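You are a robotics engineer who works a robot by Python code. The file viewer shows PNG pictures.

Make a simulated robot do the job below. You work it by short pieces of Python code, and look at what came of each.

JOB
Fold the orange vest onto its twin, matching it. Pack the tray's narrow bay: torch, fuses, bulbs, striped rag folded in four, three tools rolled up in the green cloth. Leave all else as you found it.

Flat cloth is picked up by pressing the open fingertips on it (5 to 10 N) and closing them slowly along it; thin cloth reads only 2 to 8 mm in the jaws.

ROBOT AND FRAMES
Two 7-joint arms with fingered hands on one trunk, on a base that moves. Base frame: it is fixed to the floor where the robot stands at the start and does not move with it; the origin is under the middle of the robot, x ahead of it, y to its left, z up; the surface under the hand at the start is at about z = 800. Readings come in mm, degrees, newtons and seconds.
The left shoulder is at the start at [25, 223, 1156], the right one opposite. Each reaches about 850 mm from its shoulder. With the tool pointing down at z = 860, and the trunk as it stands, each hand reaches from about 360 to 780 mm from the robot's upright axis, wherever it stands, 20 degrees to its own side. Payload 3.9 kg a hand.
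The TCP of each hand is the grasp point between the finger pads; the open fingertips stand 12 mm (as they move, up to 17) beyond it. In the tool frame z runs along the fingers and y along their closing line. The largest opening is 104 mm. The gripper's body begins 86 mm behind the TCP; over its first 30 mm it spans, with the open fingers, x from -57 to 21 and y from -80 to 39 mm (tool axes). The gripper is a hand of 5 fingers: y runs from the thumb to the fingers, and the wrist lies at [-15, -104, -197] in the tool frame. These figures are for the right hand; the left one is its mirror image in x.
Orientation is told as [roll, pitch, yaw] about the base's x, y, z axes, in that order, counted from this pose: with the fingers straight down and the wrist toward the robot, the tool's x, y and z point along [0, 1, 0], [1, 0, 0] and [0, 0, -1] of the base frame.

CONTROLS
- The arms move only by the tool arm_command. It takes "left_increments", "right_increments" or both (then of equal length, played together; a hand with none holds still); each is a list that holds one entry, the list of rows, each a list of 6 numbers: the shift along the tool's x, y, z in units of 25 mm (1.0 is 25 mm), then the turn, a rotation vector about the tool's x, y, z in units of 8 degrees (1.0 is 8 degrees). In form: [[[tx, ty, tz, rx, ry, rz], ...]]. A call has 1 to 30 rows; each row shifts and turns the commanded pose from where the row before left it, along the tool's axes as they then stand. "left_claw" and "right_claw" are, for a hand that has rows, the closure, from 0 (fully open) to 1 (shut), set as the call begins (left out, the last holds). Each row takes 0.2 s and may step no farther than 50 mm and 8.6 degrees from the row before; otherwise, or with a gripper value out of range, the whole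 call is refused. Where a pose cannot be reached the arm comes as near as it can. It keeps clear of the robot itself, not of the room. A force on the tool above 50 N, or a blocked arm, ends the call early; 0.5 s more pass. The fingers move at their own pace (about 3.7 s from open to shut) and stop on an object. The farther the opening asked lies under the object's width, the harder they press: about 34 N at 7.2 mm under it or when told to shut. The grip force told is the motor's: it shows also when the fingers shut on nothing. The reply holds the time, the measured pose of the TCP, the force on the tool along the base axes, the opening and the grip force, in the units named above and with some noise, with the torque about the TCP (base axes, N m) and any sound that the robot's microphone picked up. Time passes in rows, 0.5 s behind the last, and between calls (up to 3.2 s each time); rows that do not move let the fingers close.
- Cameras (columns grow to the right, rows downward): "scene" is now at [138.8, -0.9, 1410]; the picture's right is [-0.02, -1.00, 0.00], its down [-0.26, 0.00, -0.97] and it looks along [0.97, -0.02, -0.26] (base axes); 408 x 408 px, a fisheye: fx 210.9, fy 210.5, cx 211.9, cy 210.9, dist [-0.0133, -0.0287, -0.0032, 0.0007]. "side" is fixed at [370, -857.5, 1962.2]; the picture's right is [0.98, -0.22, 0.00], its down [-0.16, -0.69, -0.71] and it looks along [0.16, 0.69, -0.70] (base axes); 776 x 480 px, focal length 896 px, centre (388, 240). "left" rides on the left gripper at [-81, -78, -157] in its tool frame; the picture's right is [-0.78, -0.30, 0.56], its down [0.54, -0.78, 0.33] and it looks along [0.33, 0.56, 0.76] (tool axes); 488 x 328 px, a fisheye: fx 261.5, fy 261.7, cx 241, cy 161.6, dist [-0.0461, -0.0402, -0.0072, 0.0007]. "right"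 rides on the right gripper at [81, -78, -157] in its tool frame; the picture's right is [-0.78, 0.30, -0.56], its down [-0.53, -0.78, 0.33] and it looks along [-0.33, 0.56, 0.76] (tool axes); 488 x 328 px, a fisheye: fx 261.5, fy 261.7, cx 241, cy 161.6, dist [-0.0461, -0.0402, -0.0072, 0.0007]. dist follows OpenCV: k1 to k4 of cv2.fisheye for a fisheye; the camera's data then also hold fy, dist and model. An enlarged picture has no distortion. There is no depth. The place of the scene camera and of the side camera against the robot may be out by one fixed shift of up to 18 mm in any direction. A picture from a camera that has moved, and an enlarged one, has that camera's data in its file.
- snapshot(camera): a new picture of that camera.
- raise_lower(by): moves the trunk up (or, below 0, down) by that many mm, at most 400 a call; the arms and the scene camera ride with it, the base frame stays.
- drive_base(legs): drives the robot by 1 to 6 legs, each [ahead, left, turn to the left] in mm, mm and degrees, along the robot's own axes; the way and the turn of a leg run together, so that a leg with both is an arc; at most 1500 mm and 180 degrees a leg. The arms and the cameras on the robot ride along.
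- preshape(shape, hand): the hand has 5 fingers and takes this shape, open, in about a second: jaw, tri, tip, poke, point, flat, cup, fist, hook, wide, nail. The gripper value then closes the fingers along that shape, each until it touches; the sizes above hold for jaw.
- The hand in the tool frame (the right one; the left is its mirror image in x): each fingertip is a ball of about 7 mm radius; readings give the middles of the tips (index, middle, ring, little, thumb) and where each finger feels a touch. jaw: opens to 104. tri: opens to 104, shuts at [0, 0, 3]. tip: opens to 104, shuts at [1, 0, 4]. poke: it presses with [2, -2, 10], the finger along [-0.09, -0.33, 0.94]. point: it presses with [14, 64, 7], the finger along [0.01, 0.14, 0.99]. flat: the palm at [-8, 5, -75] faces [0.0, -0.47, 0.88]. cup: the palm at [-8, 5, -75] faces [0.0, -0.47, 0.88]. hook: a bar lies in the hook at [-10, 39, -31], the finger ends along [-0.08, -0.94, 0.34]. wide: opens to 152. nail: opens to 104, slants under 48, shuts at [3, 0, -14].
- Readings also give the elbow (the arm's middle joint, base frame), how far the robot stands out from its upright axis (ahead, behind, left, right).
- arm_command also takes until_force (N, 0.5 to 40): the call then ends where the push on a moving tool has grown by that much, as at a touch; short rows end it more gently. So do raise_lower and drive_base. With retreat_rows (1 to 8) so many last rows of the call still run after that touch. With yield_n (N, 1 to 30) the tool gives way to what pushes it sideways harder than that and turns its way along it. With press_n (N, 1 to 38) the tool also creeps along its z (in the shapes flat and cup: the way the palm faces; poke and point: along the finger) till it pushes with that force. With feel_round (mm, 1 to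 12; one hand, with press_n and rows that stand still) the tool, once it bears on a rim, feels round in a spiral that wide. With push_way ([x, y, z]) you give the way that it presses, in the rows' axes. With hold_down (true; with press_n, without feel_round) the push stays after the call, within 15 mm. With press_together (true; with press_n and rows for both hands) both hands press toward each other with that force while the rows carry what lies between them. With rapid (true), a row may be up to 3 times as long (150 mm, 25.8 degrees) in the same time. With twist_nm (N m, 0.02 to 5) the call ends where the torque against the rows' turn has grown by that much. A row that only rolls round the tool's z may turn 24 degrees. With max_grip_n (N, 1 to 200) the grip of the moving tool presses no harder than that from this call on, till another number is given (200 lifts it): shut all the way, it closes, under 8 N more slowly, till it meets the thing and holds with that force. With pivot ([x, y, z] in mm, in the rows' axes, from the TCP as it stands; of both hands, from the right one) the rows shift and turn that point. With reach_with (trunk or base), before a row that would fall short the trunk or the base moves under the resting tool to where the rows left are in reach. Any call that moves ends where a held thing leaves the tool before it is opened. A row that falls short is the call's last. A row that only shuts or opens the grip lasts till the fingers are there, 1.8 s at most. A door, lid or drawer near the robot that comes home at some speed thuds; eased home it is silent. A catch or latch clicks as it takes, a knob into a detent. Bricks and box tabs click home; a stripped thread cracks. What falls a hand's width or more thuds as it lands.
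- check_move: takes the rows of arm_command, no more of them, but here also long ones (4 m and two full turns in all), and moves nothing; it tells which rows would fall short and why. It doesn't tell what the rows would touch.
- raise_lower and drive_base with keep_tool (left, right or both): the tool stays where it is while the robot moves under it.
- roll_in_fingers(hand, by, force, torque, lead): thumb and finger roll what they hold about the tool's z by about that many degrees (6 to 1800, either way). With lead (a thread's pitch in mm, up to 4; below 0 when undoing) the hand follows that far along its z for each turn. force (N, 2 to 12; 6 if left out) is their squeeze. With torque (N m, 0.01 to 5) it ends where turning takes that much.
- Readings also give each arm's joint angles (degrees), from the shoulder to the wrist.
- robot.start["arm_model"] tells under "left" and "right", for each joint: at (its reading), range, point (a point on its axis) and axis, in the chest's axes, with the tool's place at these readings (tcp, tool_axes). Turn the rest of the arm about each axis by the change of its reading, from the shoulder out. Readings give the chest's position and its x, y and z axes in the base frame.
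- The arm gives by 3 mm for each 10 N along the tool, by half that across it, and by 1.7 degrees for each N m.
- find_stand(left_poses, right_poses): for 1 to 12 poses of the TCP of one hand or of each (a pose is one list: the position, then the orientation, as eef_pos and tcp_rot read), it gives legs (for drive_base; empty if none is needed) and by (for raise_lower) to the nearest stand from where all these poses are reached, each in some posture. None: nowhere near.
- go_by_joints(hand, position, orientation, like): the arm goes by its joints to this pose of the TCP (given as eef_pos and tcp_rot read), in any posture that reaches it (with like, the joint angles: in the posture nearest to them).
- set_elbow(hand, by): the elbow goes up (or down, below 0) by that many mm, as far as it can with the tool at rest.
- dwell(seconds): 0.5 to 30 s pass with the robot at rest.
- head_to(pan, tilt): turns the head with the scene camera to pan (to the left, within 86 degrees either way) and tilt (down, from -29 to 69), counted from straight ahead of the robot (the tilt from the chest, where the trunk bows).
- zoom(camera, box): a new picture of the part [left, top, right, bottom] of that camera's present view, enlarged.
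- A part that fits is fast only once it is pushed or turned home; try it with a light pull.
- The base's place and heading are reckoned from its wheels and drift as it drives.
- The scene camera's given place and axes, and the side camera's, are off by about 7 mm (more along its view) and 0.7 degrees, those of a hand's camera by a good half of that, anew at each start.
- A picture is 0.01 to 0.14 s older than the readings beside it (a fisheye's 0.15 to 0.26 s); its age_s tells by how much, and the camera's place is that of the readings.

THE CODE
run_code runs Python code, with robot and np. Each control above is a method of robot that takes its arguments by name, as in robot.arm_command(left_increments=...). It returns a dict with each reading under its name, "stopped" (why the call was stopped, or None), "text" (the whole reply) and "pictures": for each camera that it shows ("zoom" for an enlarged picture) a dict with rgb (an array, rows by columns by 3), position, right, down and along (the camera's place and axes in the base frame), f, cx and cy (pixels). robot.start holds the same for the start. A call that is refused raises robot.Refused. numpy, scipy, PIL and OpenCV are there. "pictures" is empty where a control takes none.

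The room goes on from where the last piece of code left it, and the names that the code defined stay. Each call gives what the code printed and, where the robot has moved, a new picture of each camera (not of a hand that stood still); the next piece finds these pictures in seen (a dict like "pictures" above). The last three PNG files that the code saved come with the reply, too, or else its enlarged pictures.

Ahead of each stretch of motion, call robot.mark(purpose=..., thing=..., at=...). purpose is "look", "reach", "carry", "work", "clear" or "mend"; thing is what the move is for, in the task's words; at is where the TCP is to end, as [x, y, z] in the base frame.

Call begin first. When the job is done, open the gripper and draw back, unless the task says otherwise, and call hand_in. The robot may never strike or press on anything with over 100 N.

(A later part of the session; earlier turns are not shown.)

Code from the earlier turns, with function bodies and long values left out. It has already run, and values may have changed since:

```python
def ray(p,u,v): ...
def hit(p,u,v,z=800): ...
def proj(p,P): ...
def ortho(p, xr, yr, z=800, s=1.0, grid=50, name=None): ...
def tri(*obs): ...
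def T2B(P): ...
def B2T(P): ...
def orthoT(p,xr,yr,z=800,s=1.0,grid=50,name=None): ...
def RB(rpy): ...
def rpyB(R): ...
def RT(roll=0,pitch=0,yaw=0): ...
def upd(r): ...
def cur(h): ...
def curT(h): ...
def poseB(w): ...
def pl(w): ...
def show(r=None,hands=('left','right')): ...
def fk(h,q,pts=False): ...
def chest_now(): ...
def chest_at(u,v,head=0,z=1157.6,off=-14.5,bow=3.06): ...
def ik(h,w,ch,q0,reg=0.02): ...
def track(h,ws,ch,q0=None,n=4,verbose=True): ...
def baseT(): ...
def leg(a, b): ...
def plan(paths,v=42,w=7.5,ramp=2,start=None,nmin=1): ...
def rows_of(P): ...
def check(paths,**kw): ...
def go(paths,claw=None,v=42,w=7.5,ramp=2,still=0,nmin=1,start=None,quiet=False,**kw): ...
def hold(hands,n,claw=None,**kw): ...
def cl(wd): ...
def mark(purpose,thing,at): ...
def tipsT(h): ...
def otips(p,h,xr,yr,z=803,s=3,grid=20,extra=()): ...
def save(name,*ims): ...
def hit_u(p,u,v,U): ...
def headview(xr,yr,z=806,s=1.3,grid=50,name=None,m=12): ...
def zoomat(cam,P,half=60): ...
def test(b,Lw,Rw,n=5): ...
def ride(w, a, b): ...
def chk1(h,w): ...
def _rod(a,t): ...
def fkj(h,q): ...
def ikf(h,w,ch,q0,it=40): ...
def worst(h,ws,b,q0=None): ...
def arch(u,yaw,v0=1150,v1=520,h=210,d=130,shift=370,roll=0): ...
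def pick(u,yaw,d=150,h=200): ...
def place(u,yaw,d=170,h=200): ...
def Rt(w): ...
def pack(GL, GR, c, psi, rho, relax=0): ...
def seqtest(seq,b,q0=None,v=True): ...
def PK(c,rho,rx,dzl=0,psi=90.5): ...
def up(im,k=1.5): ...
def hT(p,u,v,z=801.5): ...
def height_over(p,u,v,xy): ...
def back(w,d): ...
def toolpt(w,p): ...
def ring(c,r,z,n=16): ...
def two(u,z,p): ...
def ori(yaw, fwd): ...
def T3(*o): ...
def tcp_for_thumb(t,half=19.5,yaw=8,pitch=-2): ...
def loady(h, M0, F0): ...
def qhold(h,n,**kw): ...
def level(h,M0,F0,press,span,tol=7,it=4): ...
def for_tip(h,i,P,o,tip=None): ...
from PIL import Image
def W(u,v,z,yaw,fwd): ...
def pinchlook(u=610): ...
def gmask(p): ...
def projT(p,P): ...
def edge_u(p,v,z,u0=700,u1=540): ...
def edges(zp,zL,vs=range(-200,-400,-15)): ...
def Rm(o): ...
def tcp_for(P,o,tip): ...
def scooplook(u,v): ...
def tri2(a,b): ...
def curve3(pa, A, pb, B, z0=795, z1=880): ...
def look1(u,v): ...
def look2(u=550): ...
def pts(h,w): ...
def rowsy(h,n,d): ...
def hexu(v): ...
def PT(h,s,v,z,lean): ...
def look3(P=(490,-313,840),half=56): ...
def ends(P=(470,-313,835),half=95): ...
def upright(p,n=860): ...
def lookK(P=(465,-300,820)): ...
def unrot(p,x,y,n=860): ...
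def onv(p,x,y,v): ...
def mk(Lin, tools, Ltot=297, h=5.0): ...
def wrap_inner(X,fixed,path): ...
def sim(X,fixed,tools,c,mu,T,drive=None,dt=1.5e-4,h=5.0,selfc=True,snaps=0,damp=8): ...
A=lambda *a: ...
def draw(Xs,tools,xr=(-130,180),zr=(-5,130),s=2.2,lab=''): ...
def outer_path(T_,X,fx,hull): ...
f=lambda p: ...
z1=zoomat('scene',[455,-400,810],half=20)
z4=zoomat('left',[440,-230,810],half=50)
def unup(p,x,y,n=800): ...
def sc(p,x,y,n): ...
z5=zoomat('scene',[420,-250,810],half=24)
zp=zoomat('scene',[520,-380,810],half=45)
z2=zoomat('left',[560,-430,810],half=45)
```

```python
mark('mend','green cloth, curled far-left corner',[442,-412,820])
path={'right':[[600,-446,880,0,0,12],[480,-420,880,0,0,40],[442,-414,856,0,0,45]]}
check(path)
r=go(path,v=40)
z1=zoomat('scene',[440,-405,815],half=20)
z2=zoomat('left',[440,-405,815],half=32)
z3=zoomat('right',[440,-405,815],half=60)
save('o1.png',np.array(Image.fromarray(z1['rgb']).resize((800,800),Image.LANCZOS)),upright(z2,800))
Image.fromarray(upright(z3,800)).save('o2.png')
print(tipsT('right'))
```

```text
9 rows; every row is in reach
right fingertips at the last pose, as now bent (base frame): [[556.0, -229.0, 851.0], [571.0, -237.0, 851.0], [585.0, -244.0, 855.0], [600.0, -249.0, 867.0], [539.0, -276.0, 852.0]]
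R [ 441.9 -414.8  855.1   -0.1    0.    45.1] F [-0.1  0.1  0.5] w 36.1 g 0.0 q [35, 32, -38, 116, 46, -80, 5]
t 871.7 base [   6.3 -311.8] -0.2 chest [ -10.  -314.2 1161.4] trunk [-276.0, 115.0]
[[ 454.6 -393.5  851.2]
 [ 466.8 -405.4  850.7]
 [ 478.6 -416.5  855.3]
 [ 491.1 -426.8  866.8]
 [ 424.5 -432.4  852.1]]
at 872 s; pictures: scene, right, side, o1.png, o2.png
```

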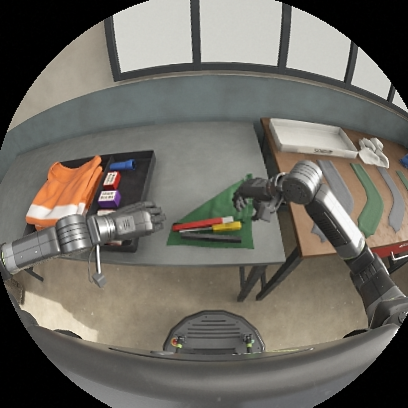

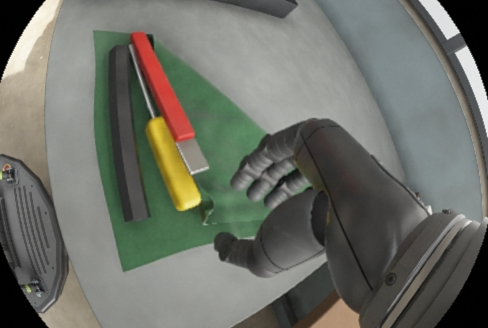

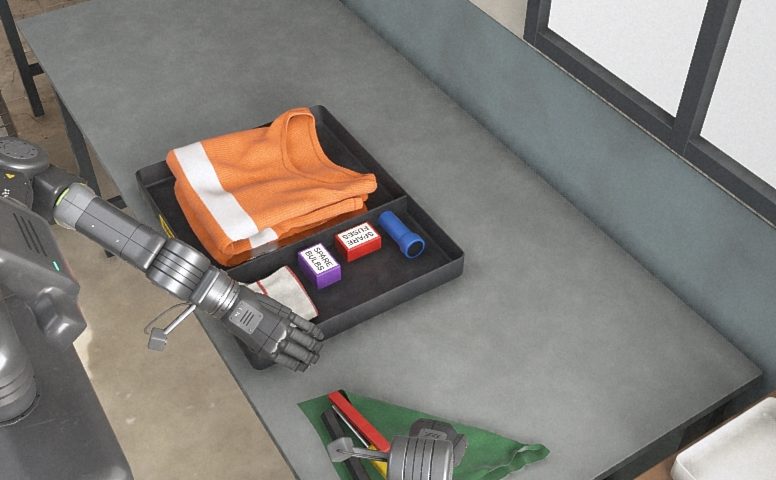

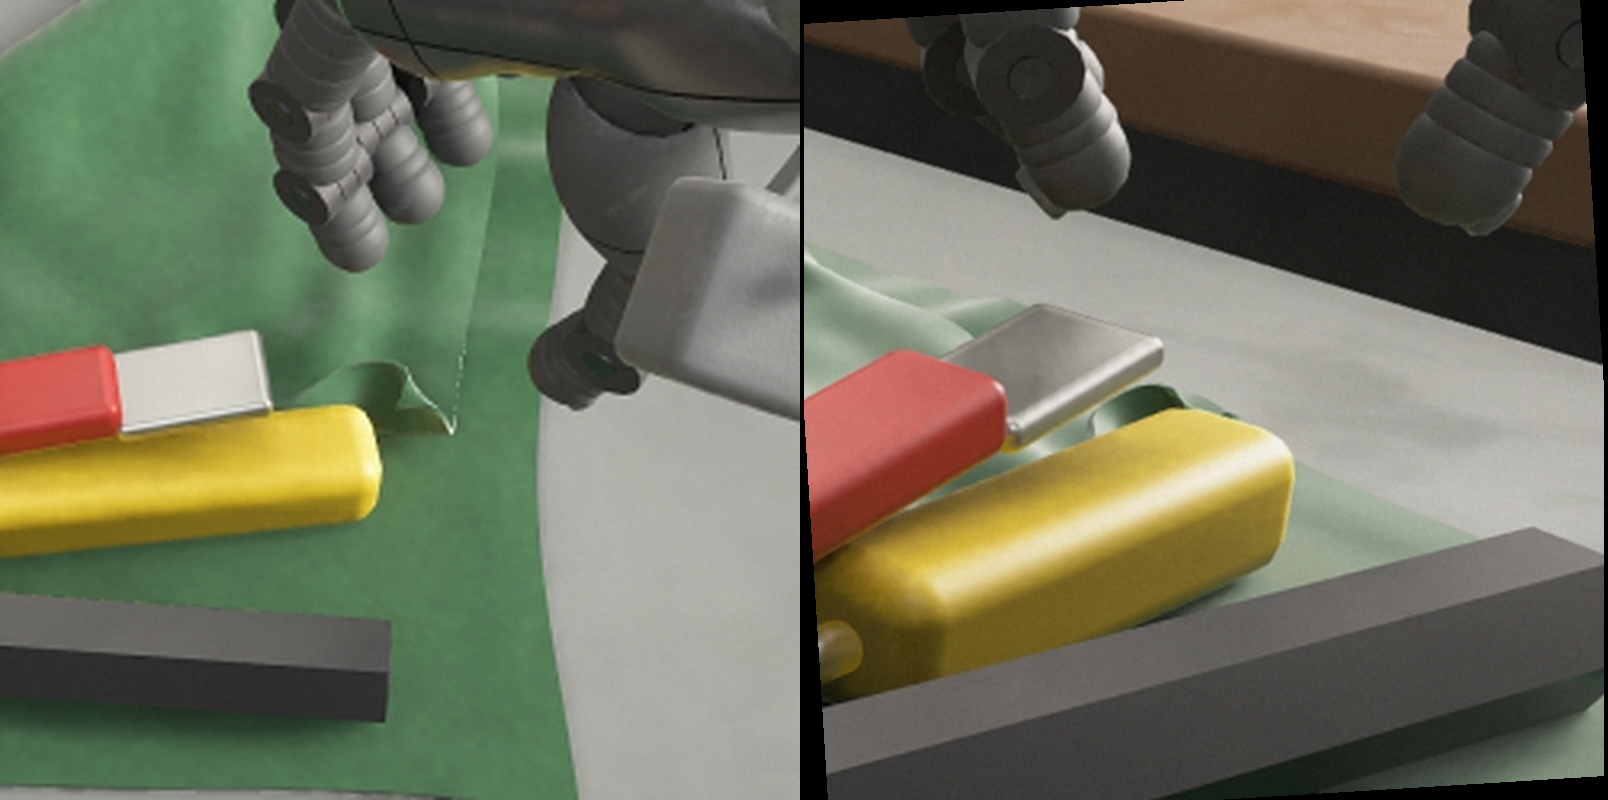

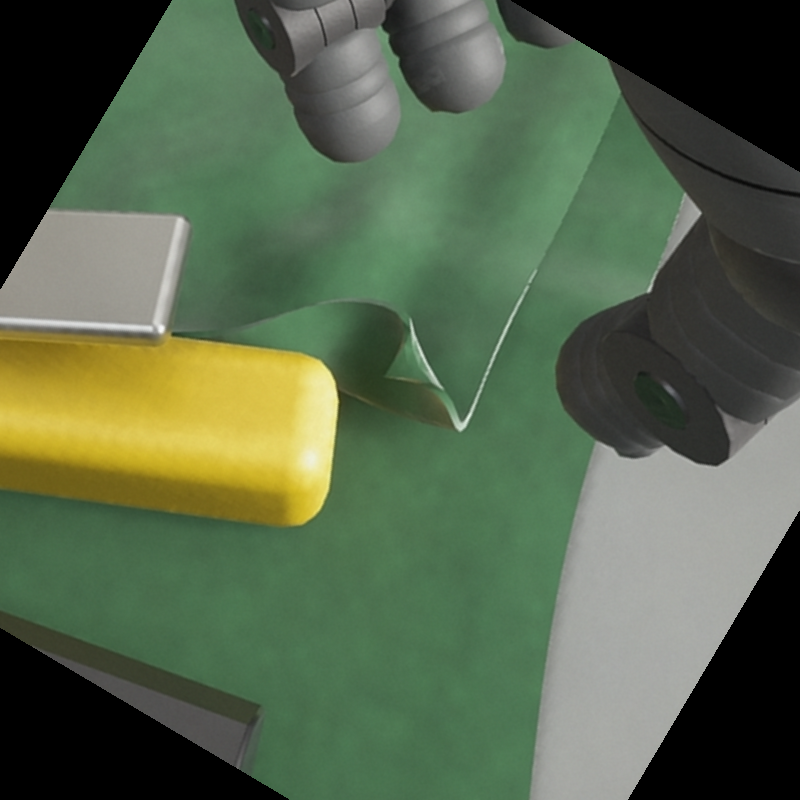

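```python
print('bottom right',T3(sc(z1,453,433,800),unup(z3,462,430)))
print('peak',T3(sc(z1,406,367,800),unup(z3,410,319)))
print('tip',T3(sc(z1,400,404,800),unup(z3,387,377)))
print('blade far',T3(sc(z1,260,333,800),unup(z3,186,217)))
print('blade near',T3(sc(z1,269,408,800),unup(z3,163,333)))
print('hex top',T3(sc(z1,389,672,800),unup(z3,243,758)))
print('index',T3(sc(z1,355,238,800),unup(z3,350,112)))
print('idx left+right',T3(unup(z2,1082-804,160),unup(z3,350,112)))
```

```text
bottom right (array([ 430.2, -416.4,  818.5]), array([0.9, 0.9]))
peak (array([ 442.1, -406.9,  824.5]), array([1.1, 1.1]))
tip (array([ 433.1, -405.2,  824.1]), array([1.4, 1.4]))
blade far (array([ 441.3, -375.5,  839. ]), array([0.7, 0.7]))
blade near (array([ 425. , -376.6,  836.4]), array([0.8, 0.8]))
hex top (array([ 382.8, -398.7,  809.1]), array([1.7, 1.7]))
index (array([ 457.3, -394.6,  848.5]), array([1.2, 1.2]))
idx left+right (array([ 453. , -395. ,  850.8]), array([0.9, 0.9]))
at 872 s; pictures: none, as the robot has not moved
```

```python
r=go({'right':[[442,-413,816.5,0,0,45]]},v=12,ramp=1)
r=hold(['right'],8,claw={'right':1.0})
r=go({'right':[[452,-414,838,0,0,45]]},v=10,ramp=1)
z1=zoomat('scene',[450,-405,825],half=24)
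z2=zoomat('left',[450,-405,825],half=36)
z3=zoomat('right',[450,-405,825],half=75)
save('o1.png',np.array(Image.fromarray(z1['rgb']).resize((800,800),Image.LANCZOS)),upright(z2,800))
Image.fromarray(upright(z3,800)).save('o2.png')
```

```text
R [ 442.2 -413.   817.    -0.1    0.    45.1] F [ 0.1 -0.   0.6] w 36.1 g 0.0 q [32, 32, -39, 113, 43, -74, 3]
t 873.1 base [   6.3 -311.8] -0.2 chest [ -10.1 -314.1 1161.4] trunk [-276.0, 115.0]
R [ 442.3 -413.   817.3   -0.1    0.    45. ] F [ 0.2 -0.2  0.5] w 0.0 g 34.1 q [32, 32, -39, 113, 43, -74, 3]
t 877.0 base [   6.3 -311.8] -0.2 chest [ -10.1 -314.1 1161.4] trunk [-276.0, 115.0]
R [ 451.7 -414.5  838.1   -0.1    0.    45. ] F [0.  0.1 0.3] w 0.0 g 10.1 q [34, 32, -38, 113, 46, -77, 3]
t 878.4 base [   6.3 -311.8] -0.2 chest [ -10.  -314.2 1161.4] trunk [-276.0, 115.0]
at 879 s; pictures: scene, right, side, o1.png, o2.png
```

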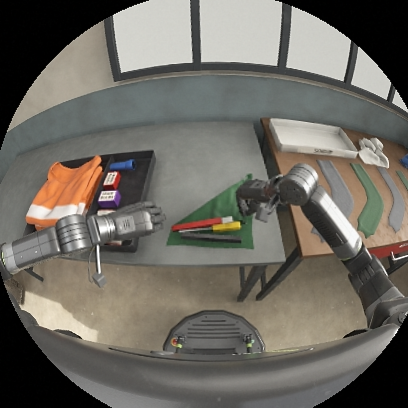

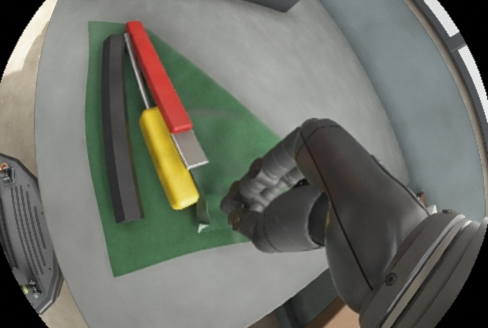

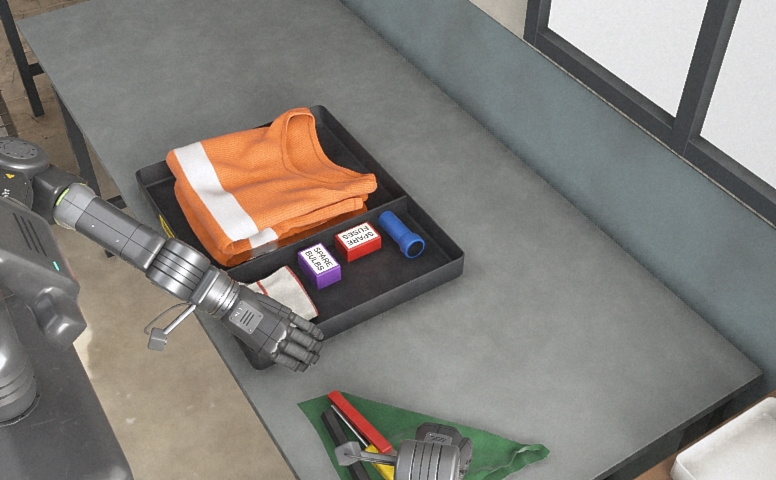

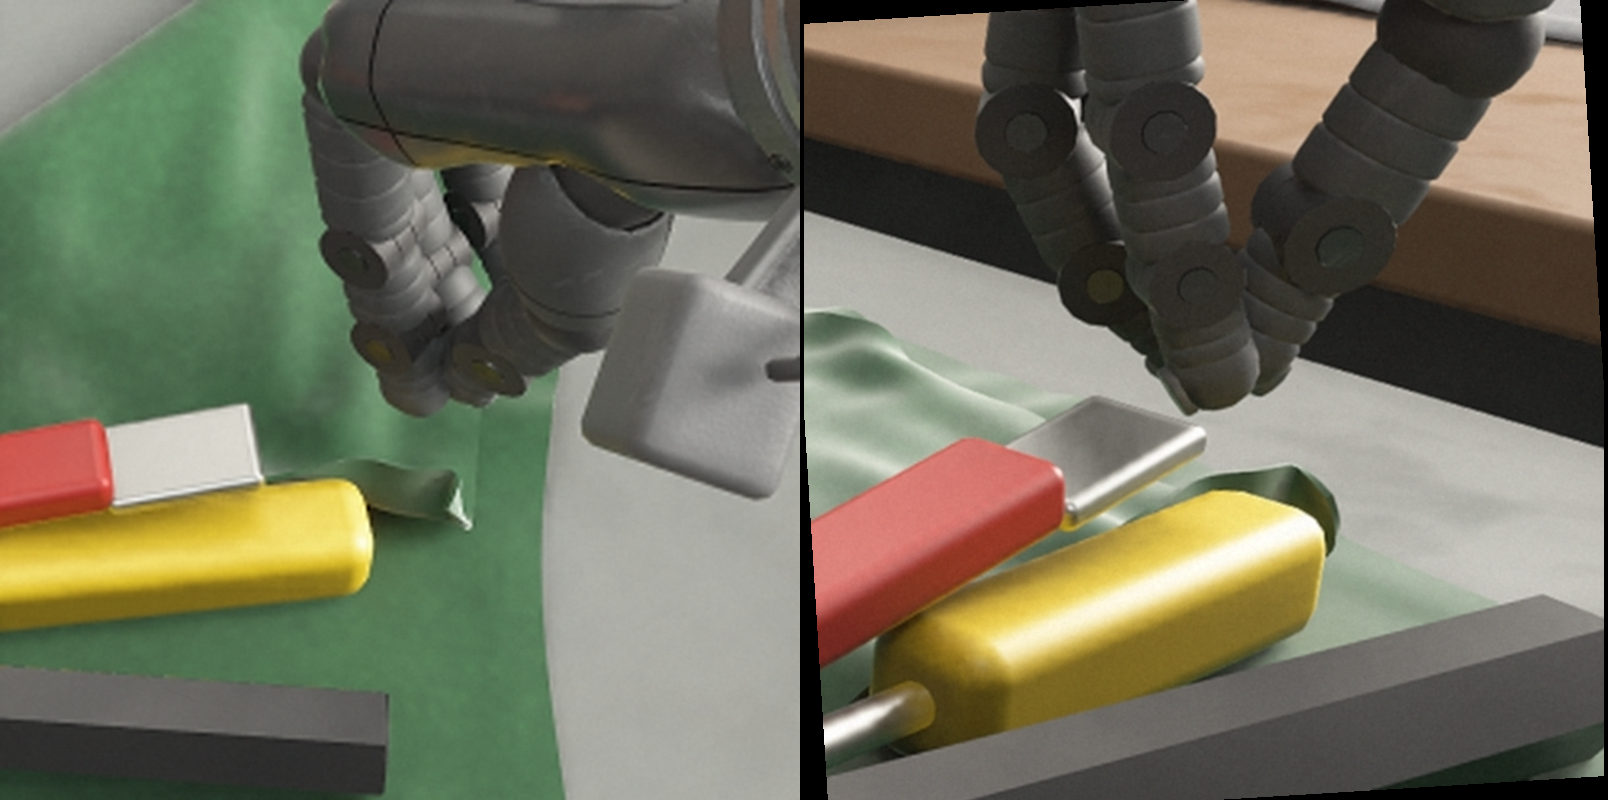

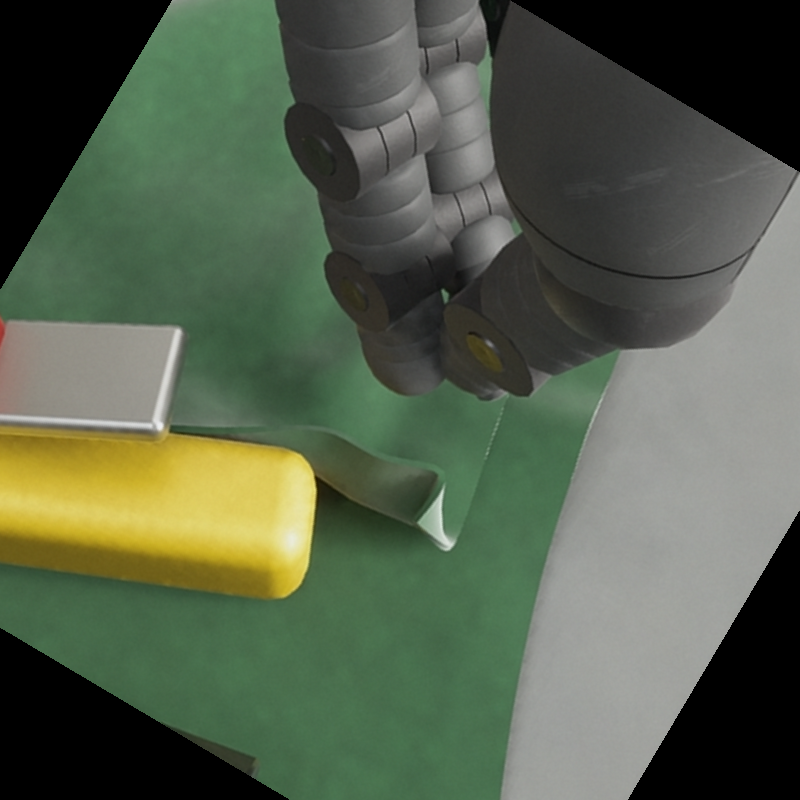

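```python
print('bottom right',T3(sc(z1,469,528,800),unup(z3,450,548)))
print('peak',T3(sc(z1,458,478,800),unup(z3,443,474)))
print('tip',T3(sc(z1,451,512,800),unup(z3,419,522)))
print('peak L',T3(unup(z2,1294-804,467),unup(z3,443,474)))
print('handle end',T3(unup(z2,1310-804,590),unup(z3,285,597)))
z3b=zoomat('right',[435,-410,815],half=40)
z2b=zoomat('left',[435,-410,815],half=20)
save('o1.png',upright(z3b,800),upright(z2b,800))
Image.fromarray(otips(z3,'right',(380,500),(-460,-350),z=815,s=7,grid=10)).save('o2.png')
```

```text
bottom right (array([ 425.7, -419.8,  817.1]), array([0.9, 0.9]))
peak (array([ 433.8, -417.1,  824. ]), array([0.4, 0.4]))
tip (array([ 424. , -414.5,  826.4]), array([0.7, 0.7]))
peak L (array([ 435.6, -417.7,  818.2]), array([0.9, 0.9]))
handle end (array([ 414.8, -396.9,  808.5]), array([0., 0.]))
at 879 s; pictures: o1.png, o2.png
```

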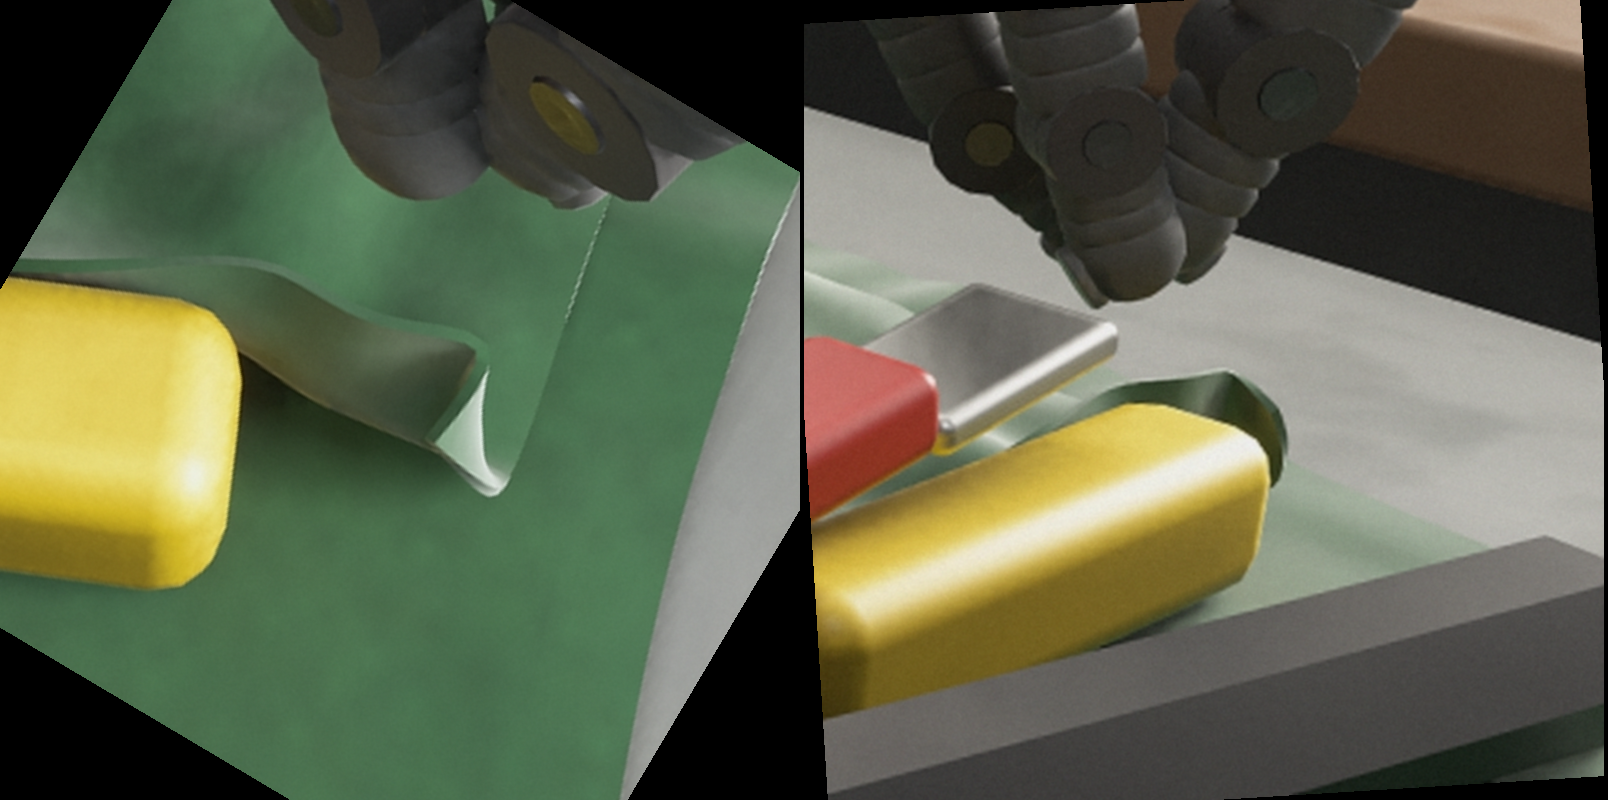

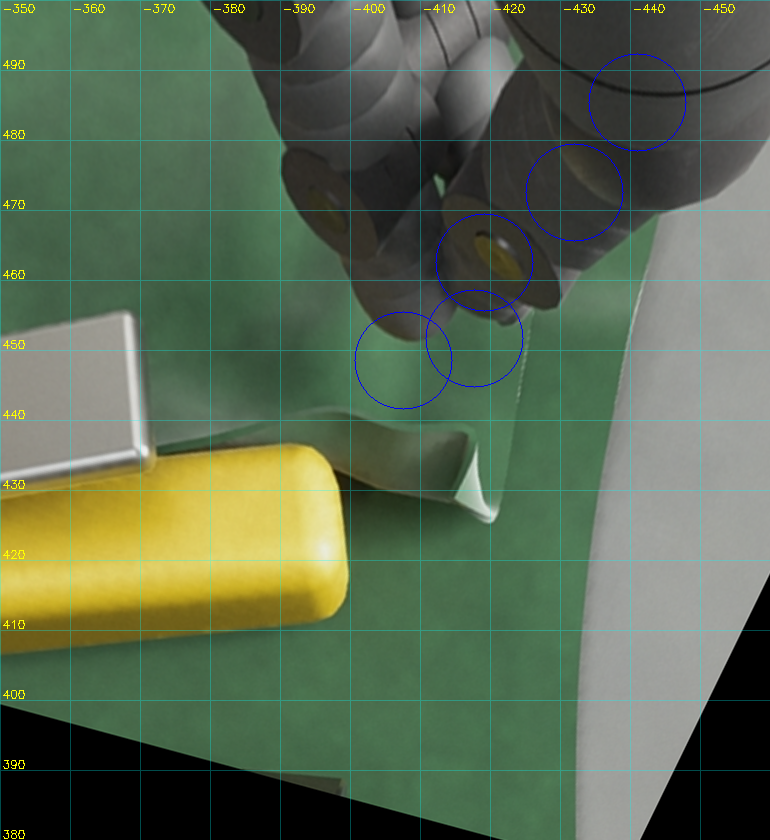

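```python
r=go({'right':[[446,-412,842,0,0,20],[443,-410.5,834,0,0,5]]},claw={'right':cl(50)},v=14,w=6,ramp=1,still=2)
r=go({'right':[[443,-410.5,812,0,0,5]]},v=4,ramp=0,until_force=1.5)
print(r['text'][-400:])
z1=zoomat('scene',[440,-405,815],half=24)
z2=zoomat('left',[440,-405,815],half=36)
z3=zoomat('right',[440,-405,815],half=75)
save('o1.png',np.array(Image.fromarray(z1['rgb']).resize((800,800),Image.LANCZOS)),upright(z2,800))
Image.fromarray(upright(z3,800)).save('o2.png')
print(tipsT('right'))
```

```text
R [ 443.  -410.2  834.     0.4    0.2    5.2] F [ 0.3 -0.2  0.5] w 49.9 g 0.2 q [29, 22, -40, 120, 12, -94, 41]
t 880.7 base [   6.3 -311.8] -0.2 chest [ -10.1 -313.9 1161.4] trunk [-276.0, 115.0]
STOPPED: stopped in row 6 (right hand): the force on the tool changed by as much as was asked; the commanded pose now lies on the row's line, as far along as the tool got
R [ 443.4 -410.9  814.2   -0.2    0.2    4.8] F [0.1 0.2 1.2] w 49.9 g 0.0 q [27, 22, -41, 118, 10, -92, 42]
t 882.7 base [   6.3 -311.8] -0.2 chest [ -10.2 -313.8 1161.4] trunk [-276.0, 115.0]
 x, y, heading: [104.9, -293.7, 18.3]
stands out: [510.0, 380.0, 600.0, 410.0]
chest position: [89.9, -300.8, 1161.4]
chest axes: [[0.9487, 0.3122, -0.0495], [-0.3126, 0.9499, -0.001], [0.0467, 0.0164, 0.9988]]
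head pan, tilt: [0.1, 52.0]
stopped in row 6 (right hand): the force on the tool changed by as much as was asked; the commanded pose now lies on the row's line, as far along as the tool got
[[ 475.7 -402.5  810.6]
 [ 475.7 -420.   810.4]
 [ 476.9 -434.1  813.9]
 [ 480.1 -450.9  826.3]
 [ 410.1 -413.4  810.8]]
at 883 s; pictures: scene, right, side, o1.png, o2.png
```

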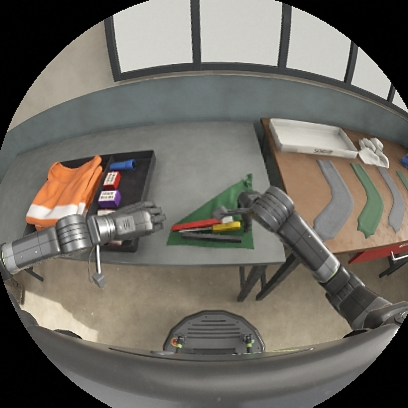

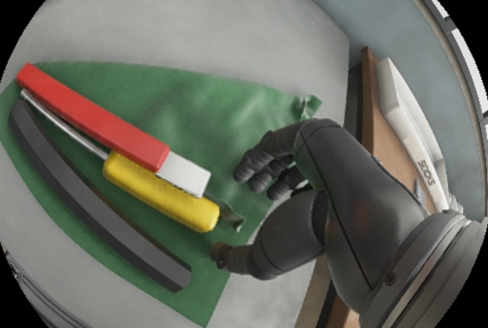

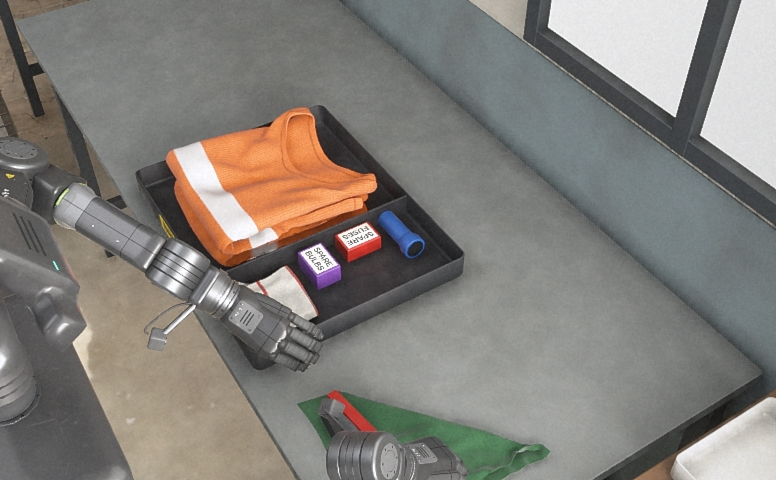

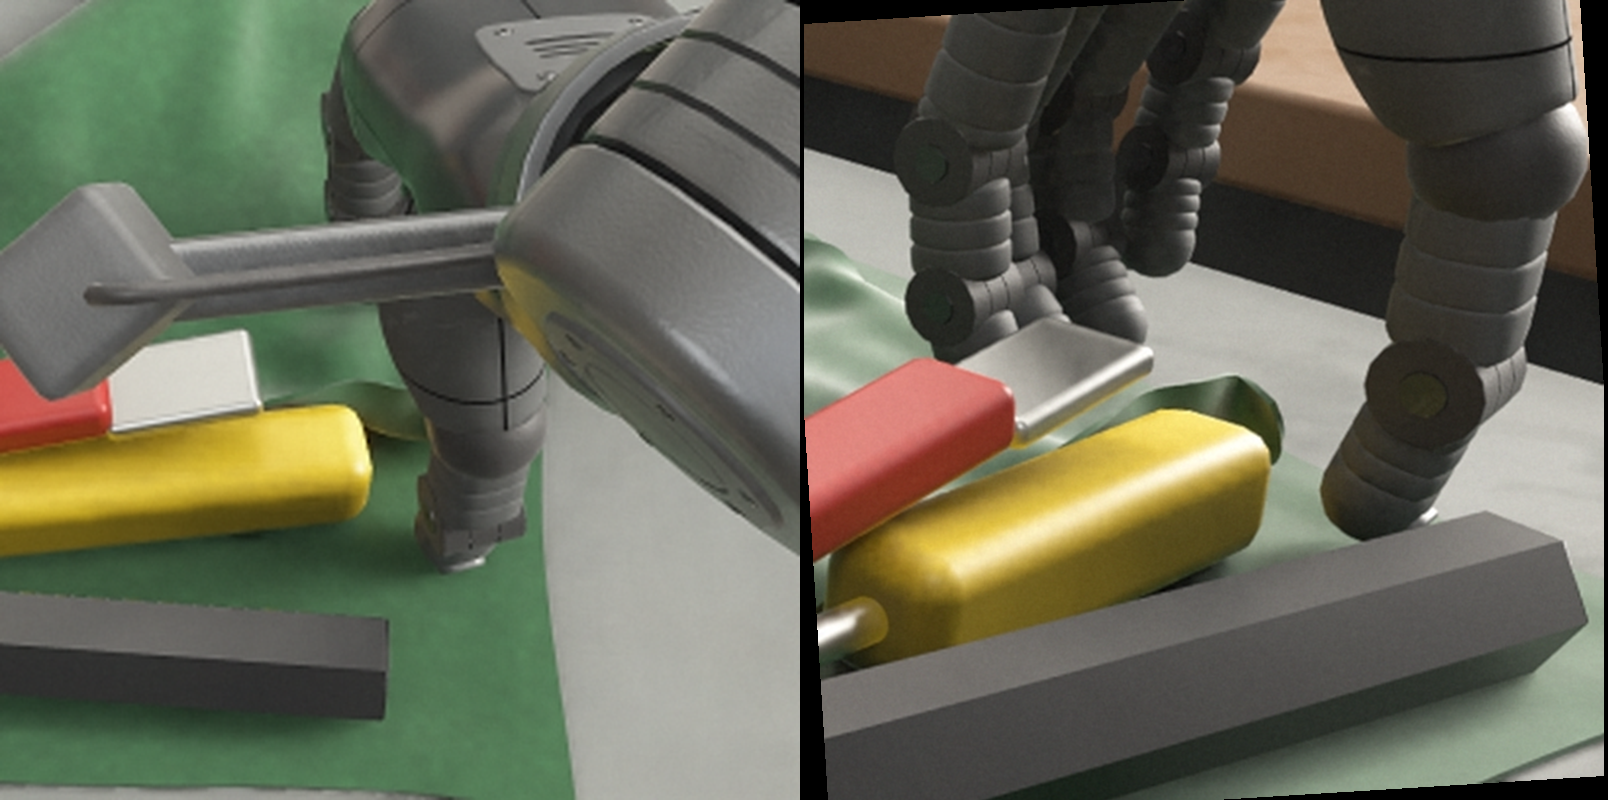

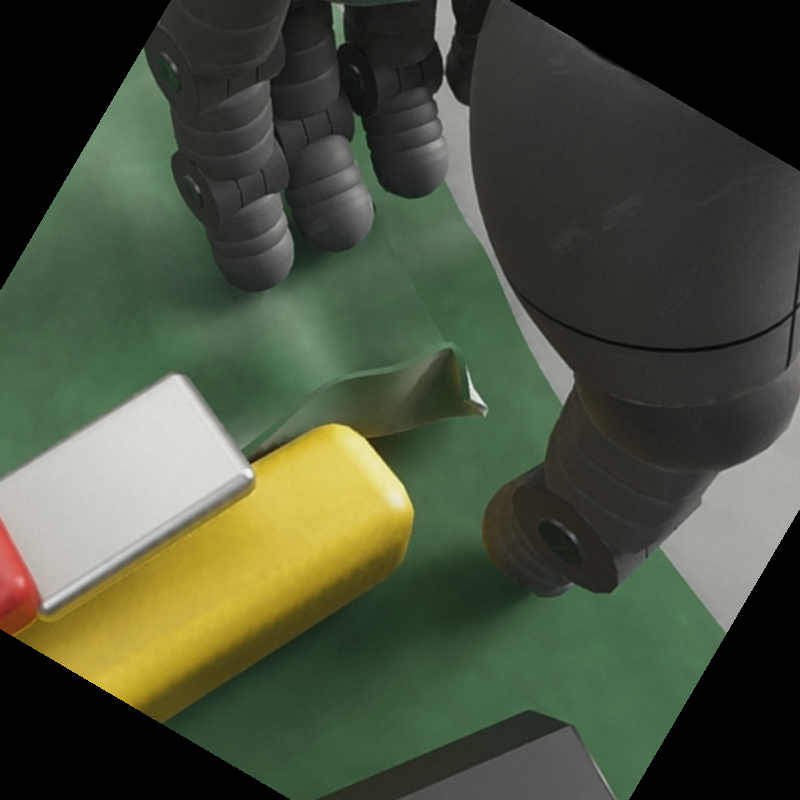

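```python
rows=[[2.5/6/25,16/6/25,0,0,0,0]]*6
r=upd(robot.arm_command(right_increments=[rows],right_claw=float(cl(20)))); show(r,hands=['right'])
z2=zoomat('left',[455,-405,815],half=30)
z3=zoomat('right',[455,-405,815],half=65)
save('o1.png',upright(z3,800),upright(z2,800))
print(tipsT('right'))
```

```text
R [ 459.2 -406.8  813.8   -0.2    0.3    4.8] F [0.  0.  0.7] w 9.0 g 2.7 q [29, 21, -41, 114, 10, -91, 41]
t 884.5 base [   6.3 -311.8] -0.2 chest [ -10.1 -313.8 1161.4] trunk [-276.0, 115.0]
[[ 468.  -400.3  810.8]
 [ 471.2 -416.9  810.8]
 [ 468.6 -433.   813.5]
 [ 472.  -448.1  826.3]
 [ 451.6 -407.2  813. ]]
at 885 s; pictures: scene, right, side, o1.png
```

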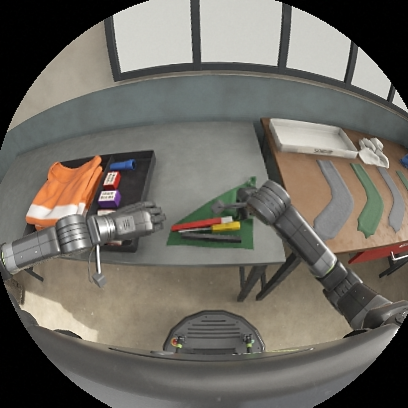

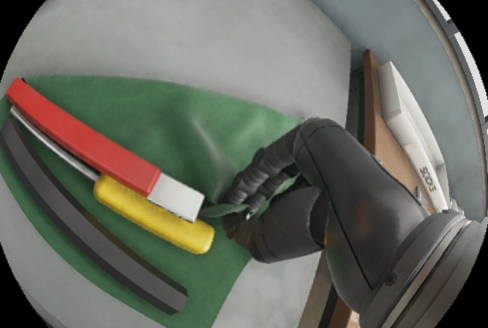

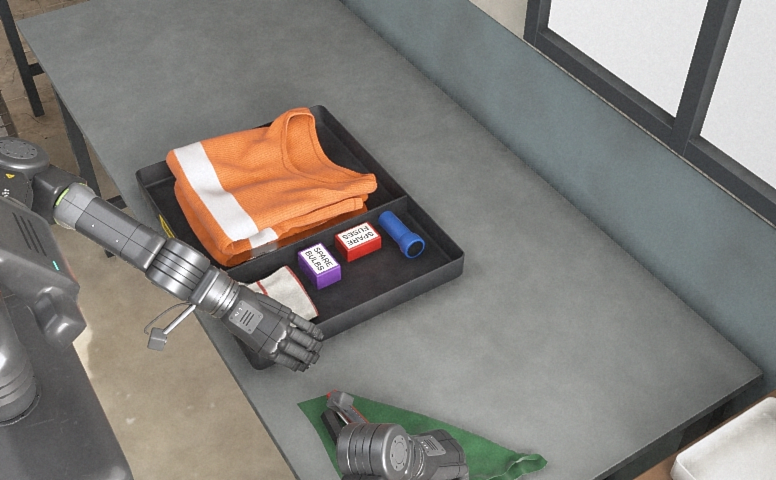

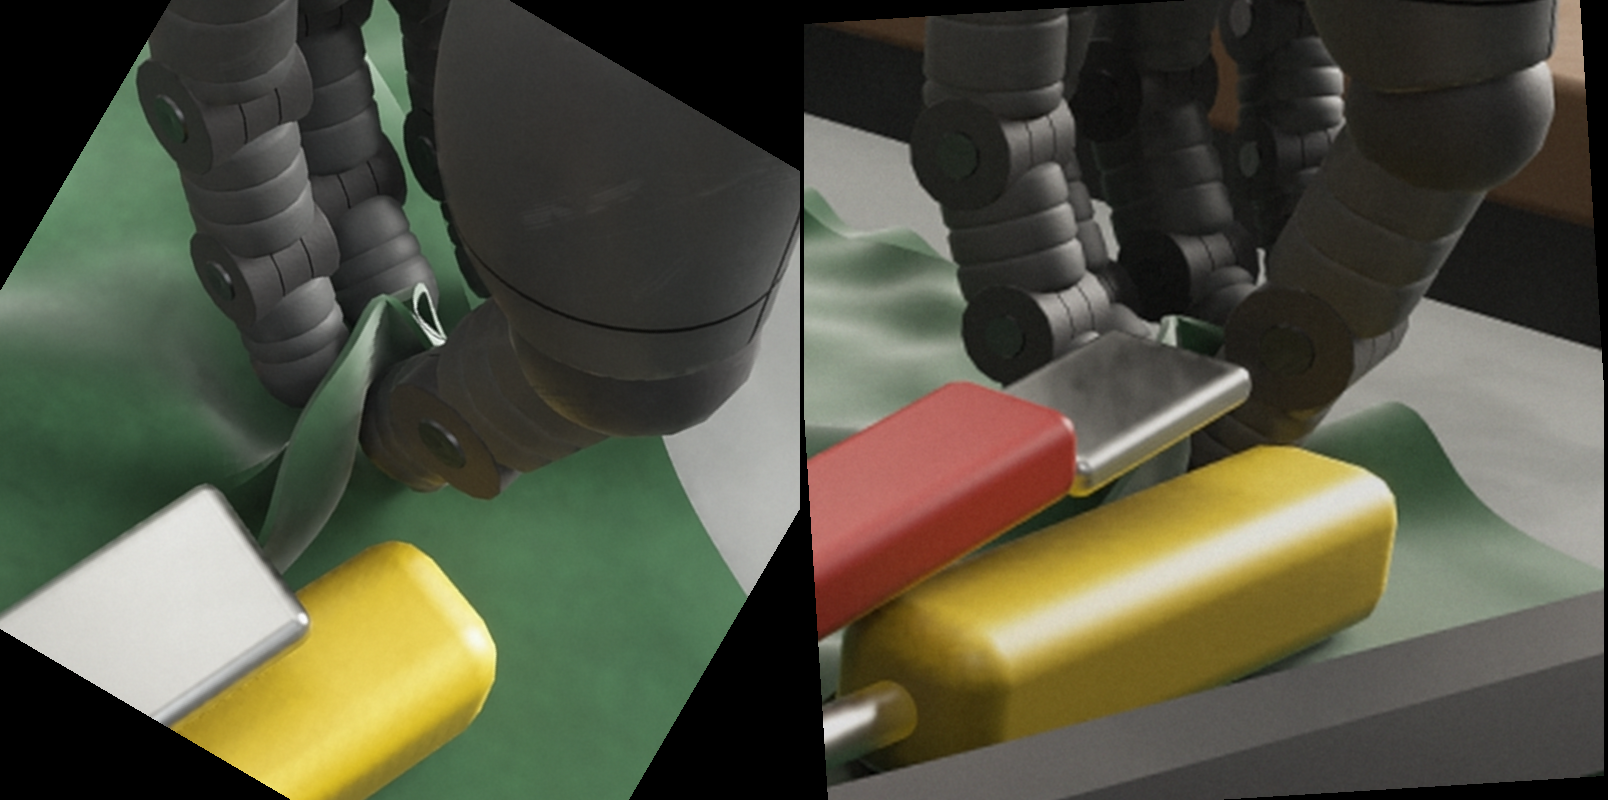

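```python
r=hold(['right'],4,claw={'right':1.0})
r=go({'right':[[466,-406,828,0,0,5],[482,-402,850,0,0,8]]},v=10,ramp=1)
z2=zoomat('left',[475,-400,830],half=45)
z3=zoomat('right',[475,-400,830],half=100)
save('o1.png',upright(z3,800),upright(z2,800))
```

```text
R [ 459.  -406.9  813.8   -0.2    0.3    4.8] F [-0.1  0.   0.9] w 1.8 g 33.7 q [29, 21, -41, 114, 10, -91, 41]
t 886.4 base [   6.3 -311.8] -0.2 chest [ -10.2 -313.8 1161.4] trunk [-276.0, 115.0]
R [ 482.  -401.9  850.5   -0.1   -0.1    8.1] F [0.1 0.2 0.4] w 1.6 g 34.4 q [35, 19, -39, 112, 15, -93, 36]
t 888.1 base [   6.3 -311.8] -0.2 chest [  -9.9 -313.8 1161.4] trunk [-276.0, 115.0]
at 888 s; pictures: scene, right, side, o1.png
```

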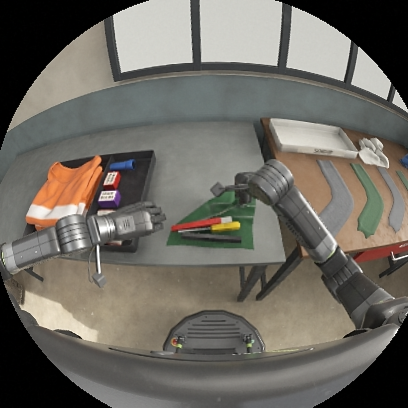

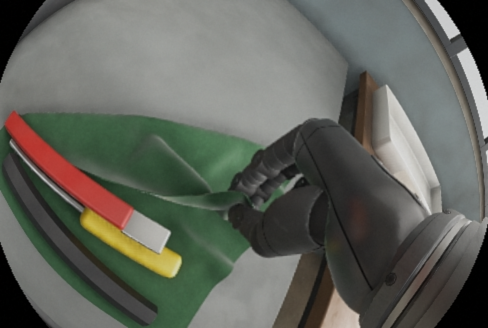

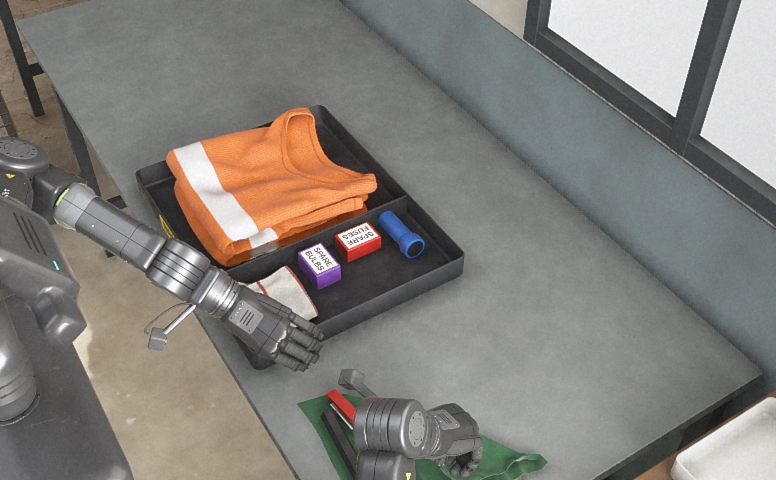

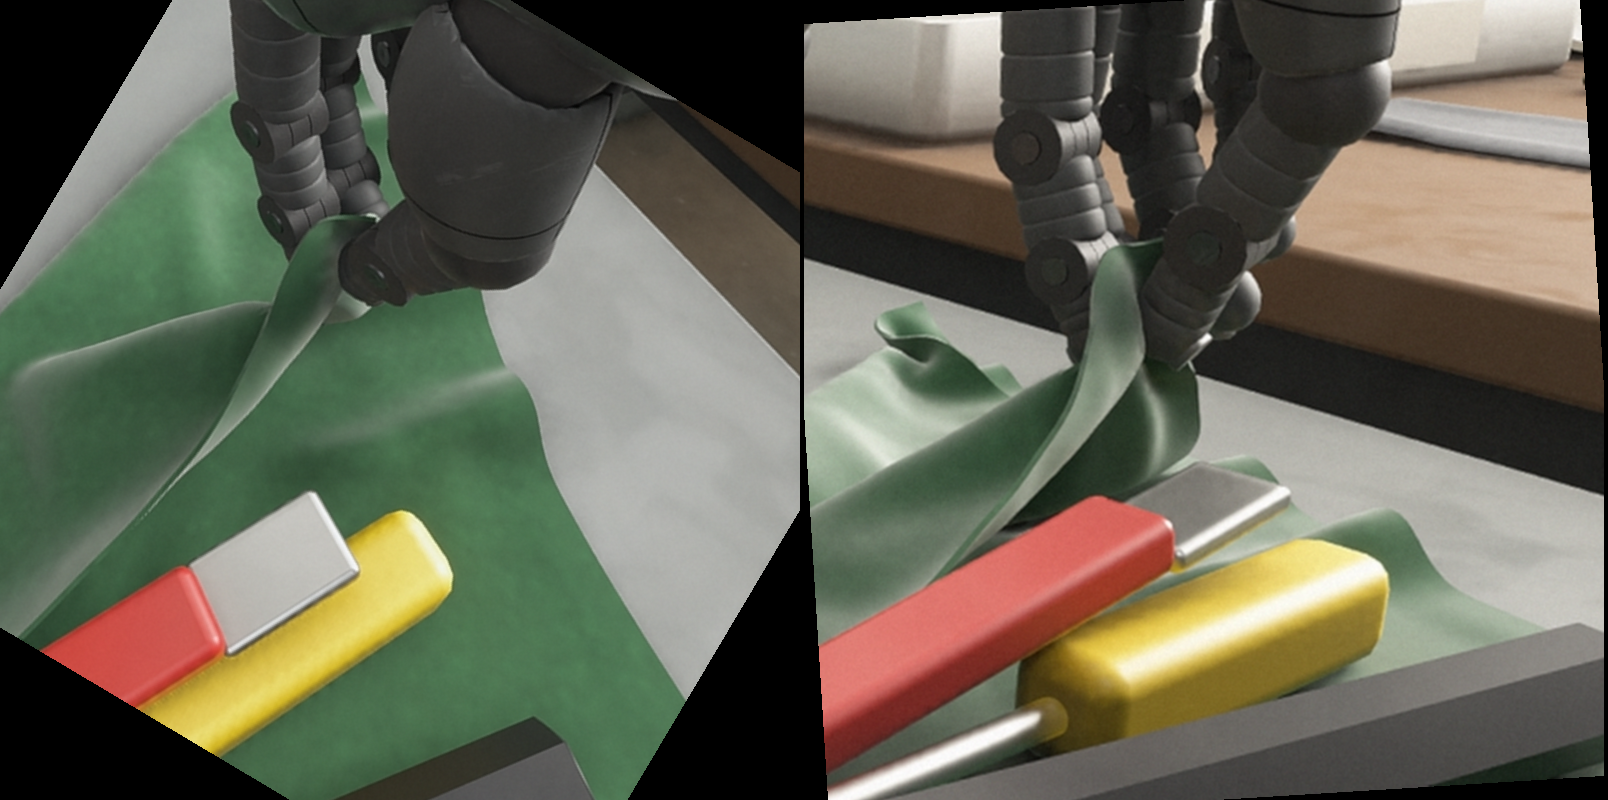

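```python
mark('mend','green cloth, open the far-left corner',[640,-234,826])
path={'right':[[496,-362,900,0,0,22],[538,-322,926,0,-5,38],[590,-279,908,0,-12,52],[624,-251,866,0,-18,60],[636,-238,836,0,-20,62]]}
check(path,v=26)
print(pts('right',path['right'][-1]))
```

```text
14 rows; every row is in reach
right fingertips at the last pose, as now bent (base frame): [[672.0, -14.0, 836.0], [689.0, -18.0, 836.0], [705.0, -27.0, 837.0], [720.0, -32.0, 849.0], [679.0, -25.0, 836.0]]
{'cam': [505, -312, 957], 'wrist': [572, -391, 986], 'thumb': [599, -307, 877], 'knuck': [634, -221, 915], 'little': [686, -251, 904]}
at 888 s; pictures: scene, side
```

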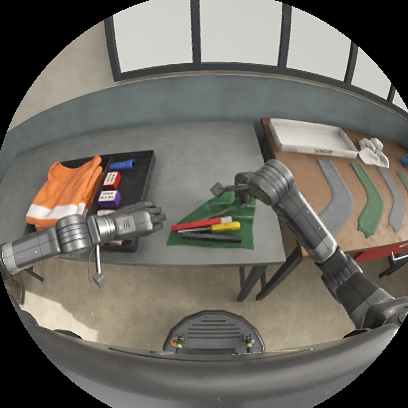

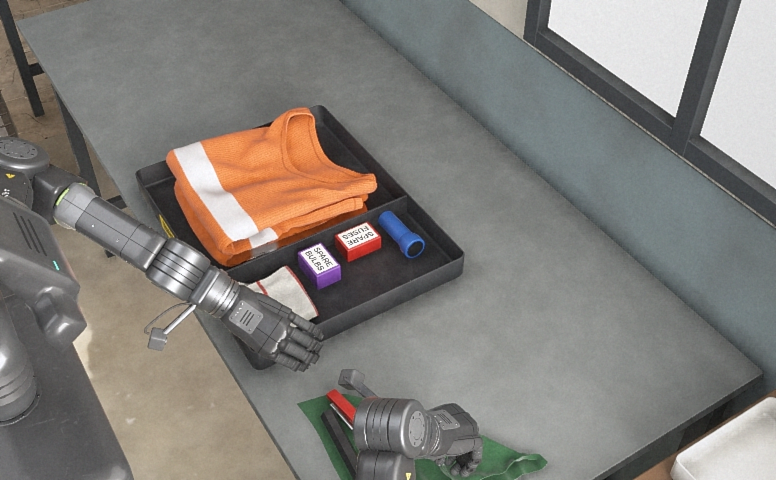

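```python
r=go(path,v=22)
zp=zoomat('scene',[510,-313,810],half=60)
Image.fromarray(orthoT(zp,(320,700),(-500,-130),z=803,s=2.4,grid=50)).save('o1.png')
zs=zoomat('side',[540,-300,825],half=85)
Image.fromarray(zs['rgb']).resize((1164,720),Image.LANCZOS).save('o3.png')
```

```text
R [ 635.1 -237.7  836.4   -0.2  -20.2   62.1] F [ 0.3 -0.   0.5] w 0.2 g 33.8 q [56, 0, -39, 51, 68, -49, -46]
t 892.5 base [   6.3 -311.8] -0.2 chest [  -9.1 -313.2 1161.7] trunk [-276.0, 115.0]
at 892 s; pictures: scene, right, side, o1.png, o3.png
```

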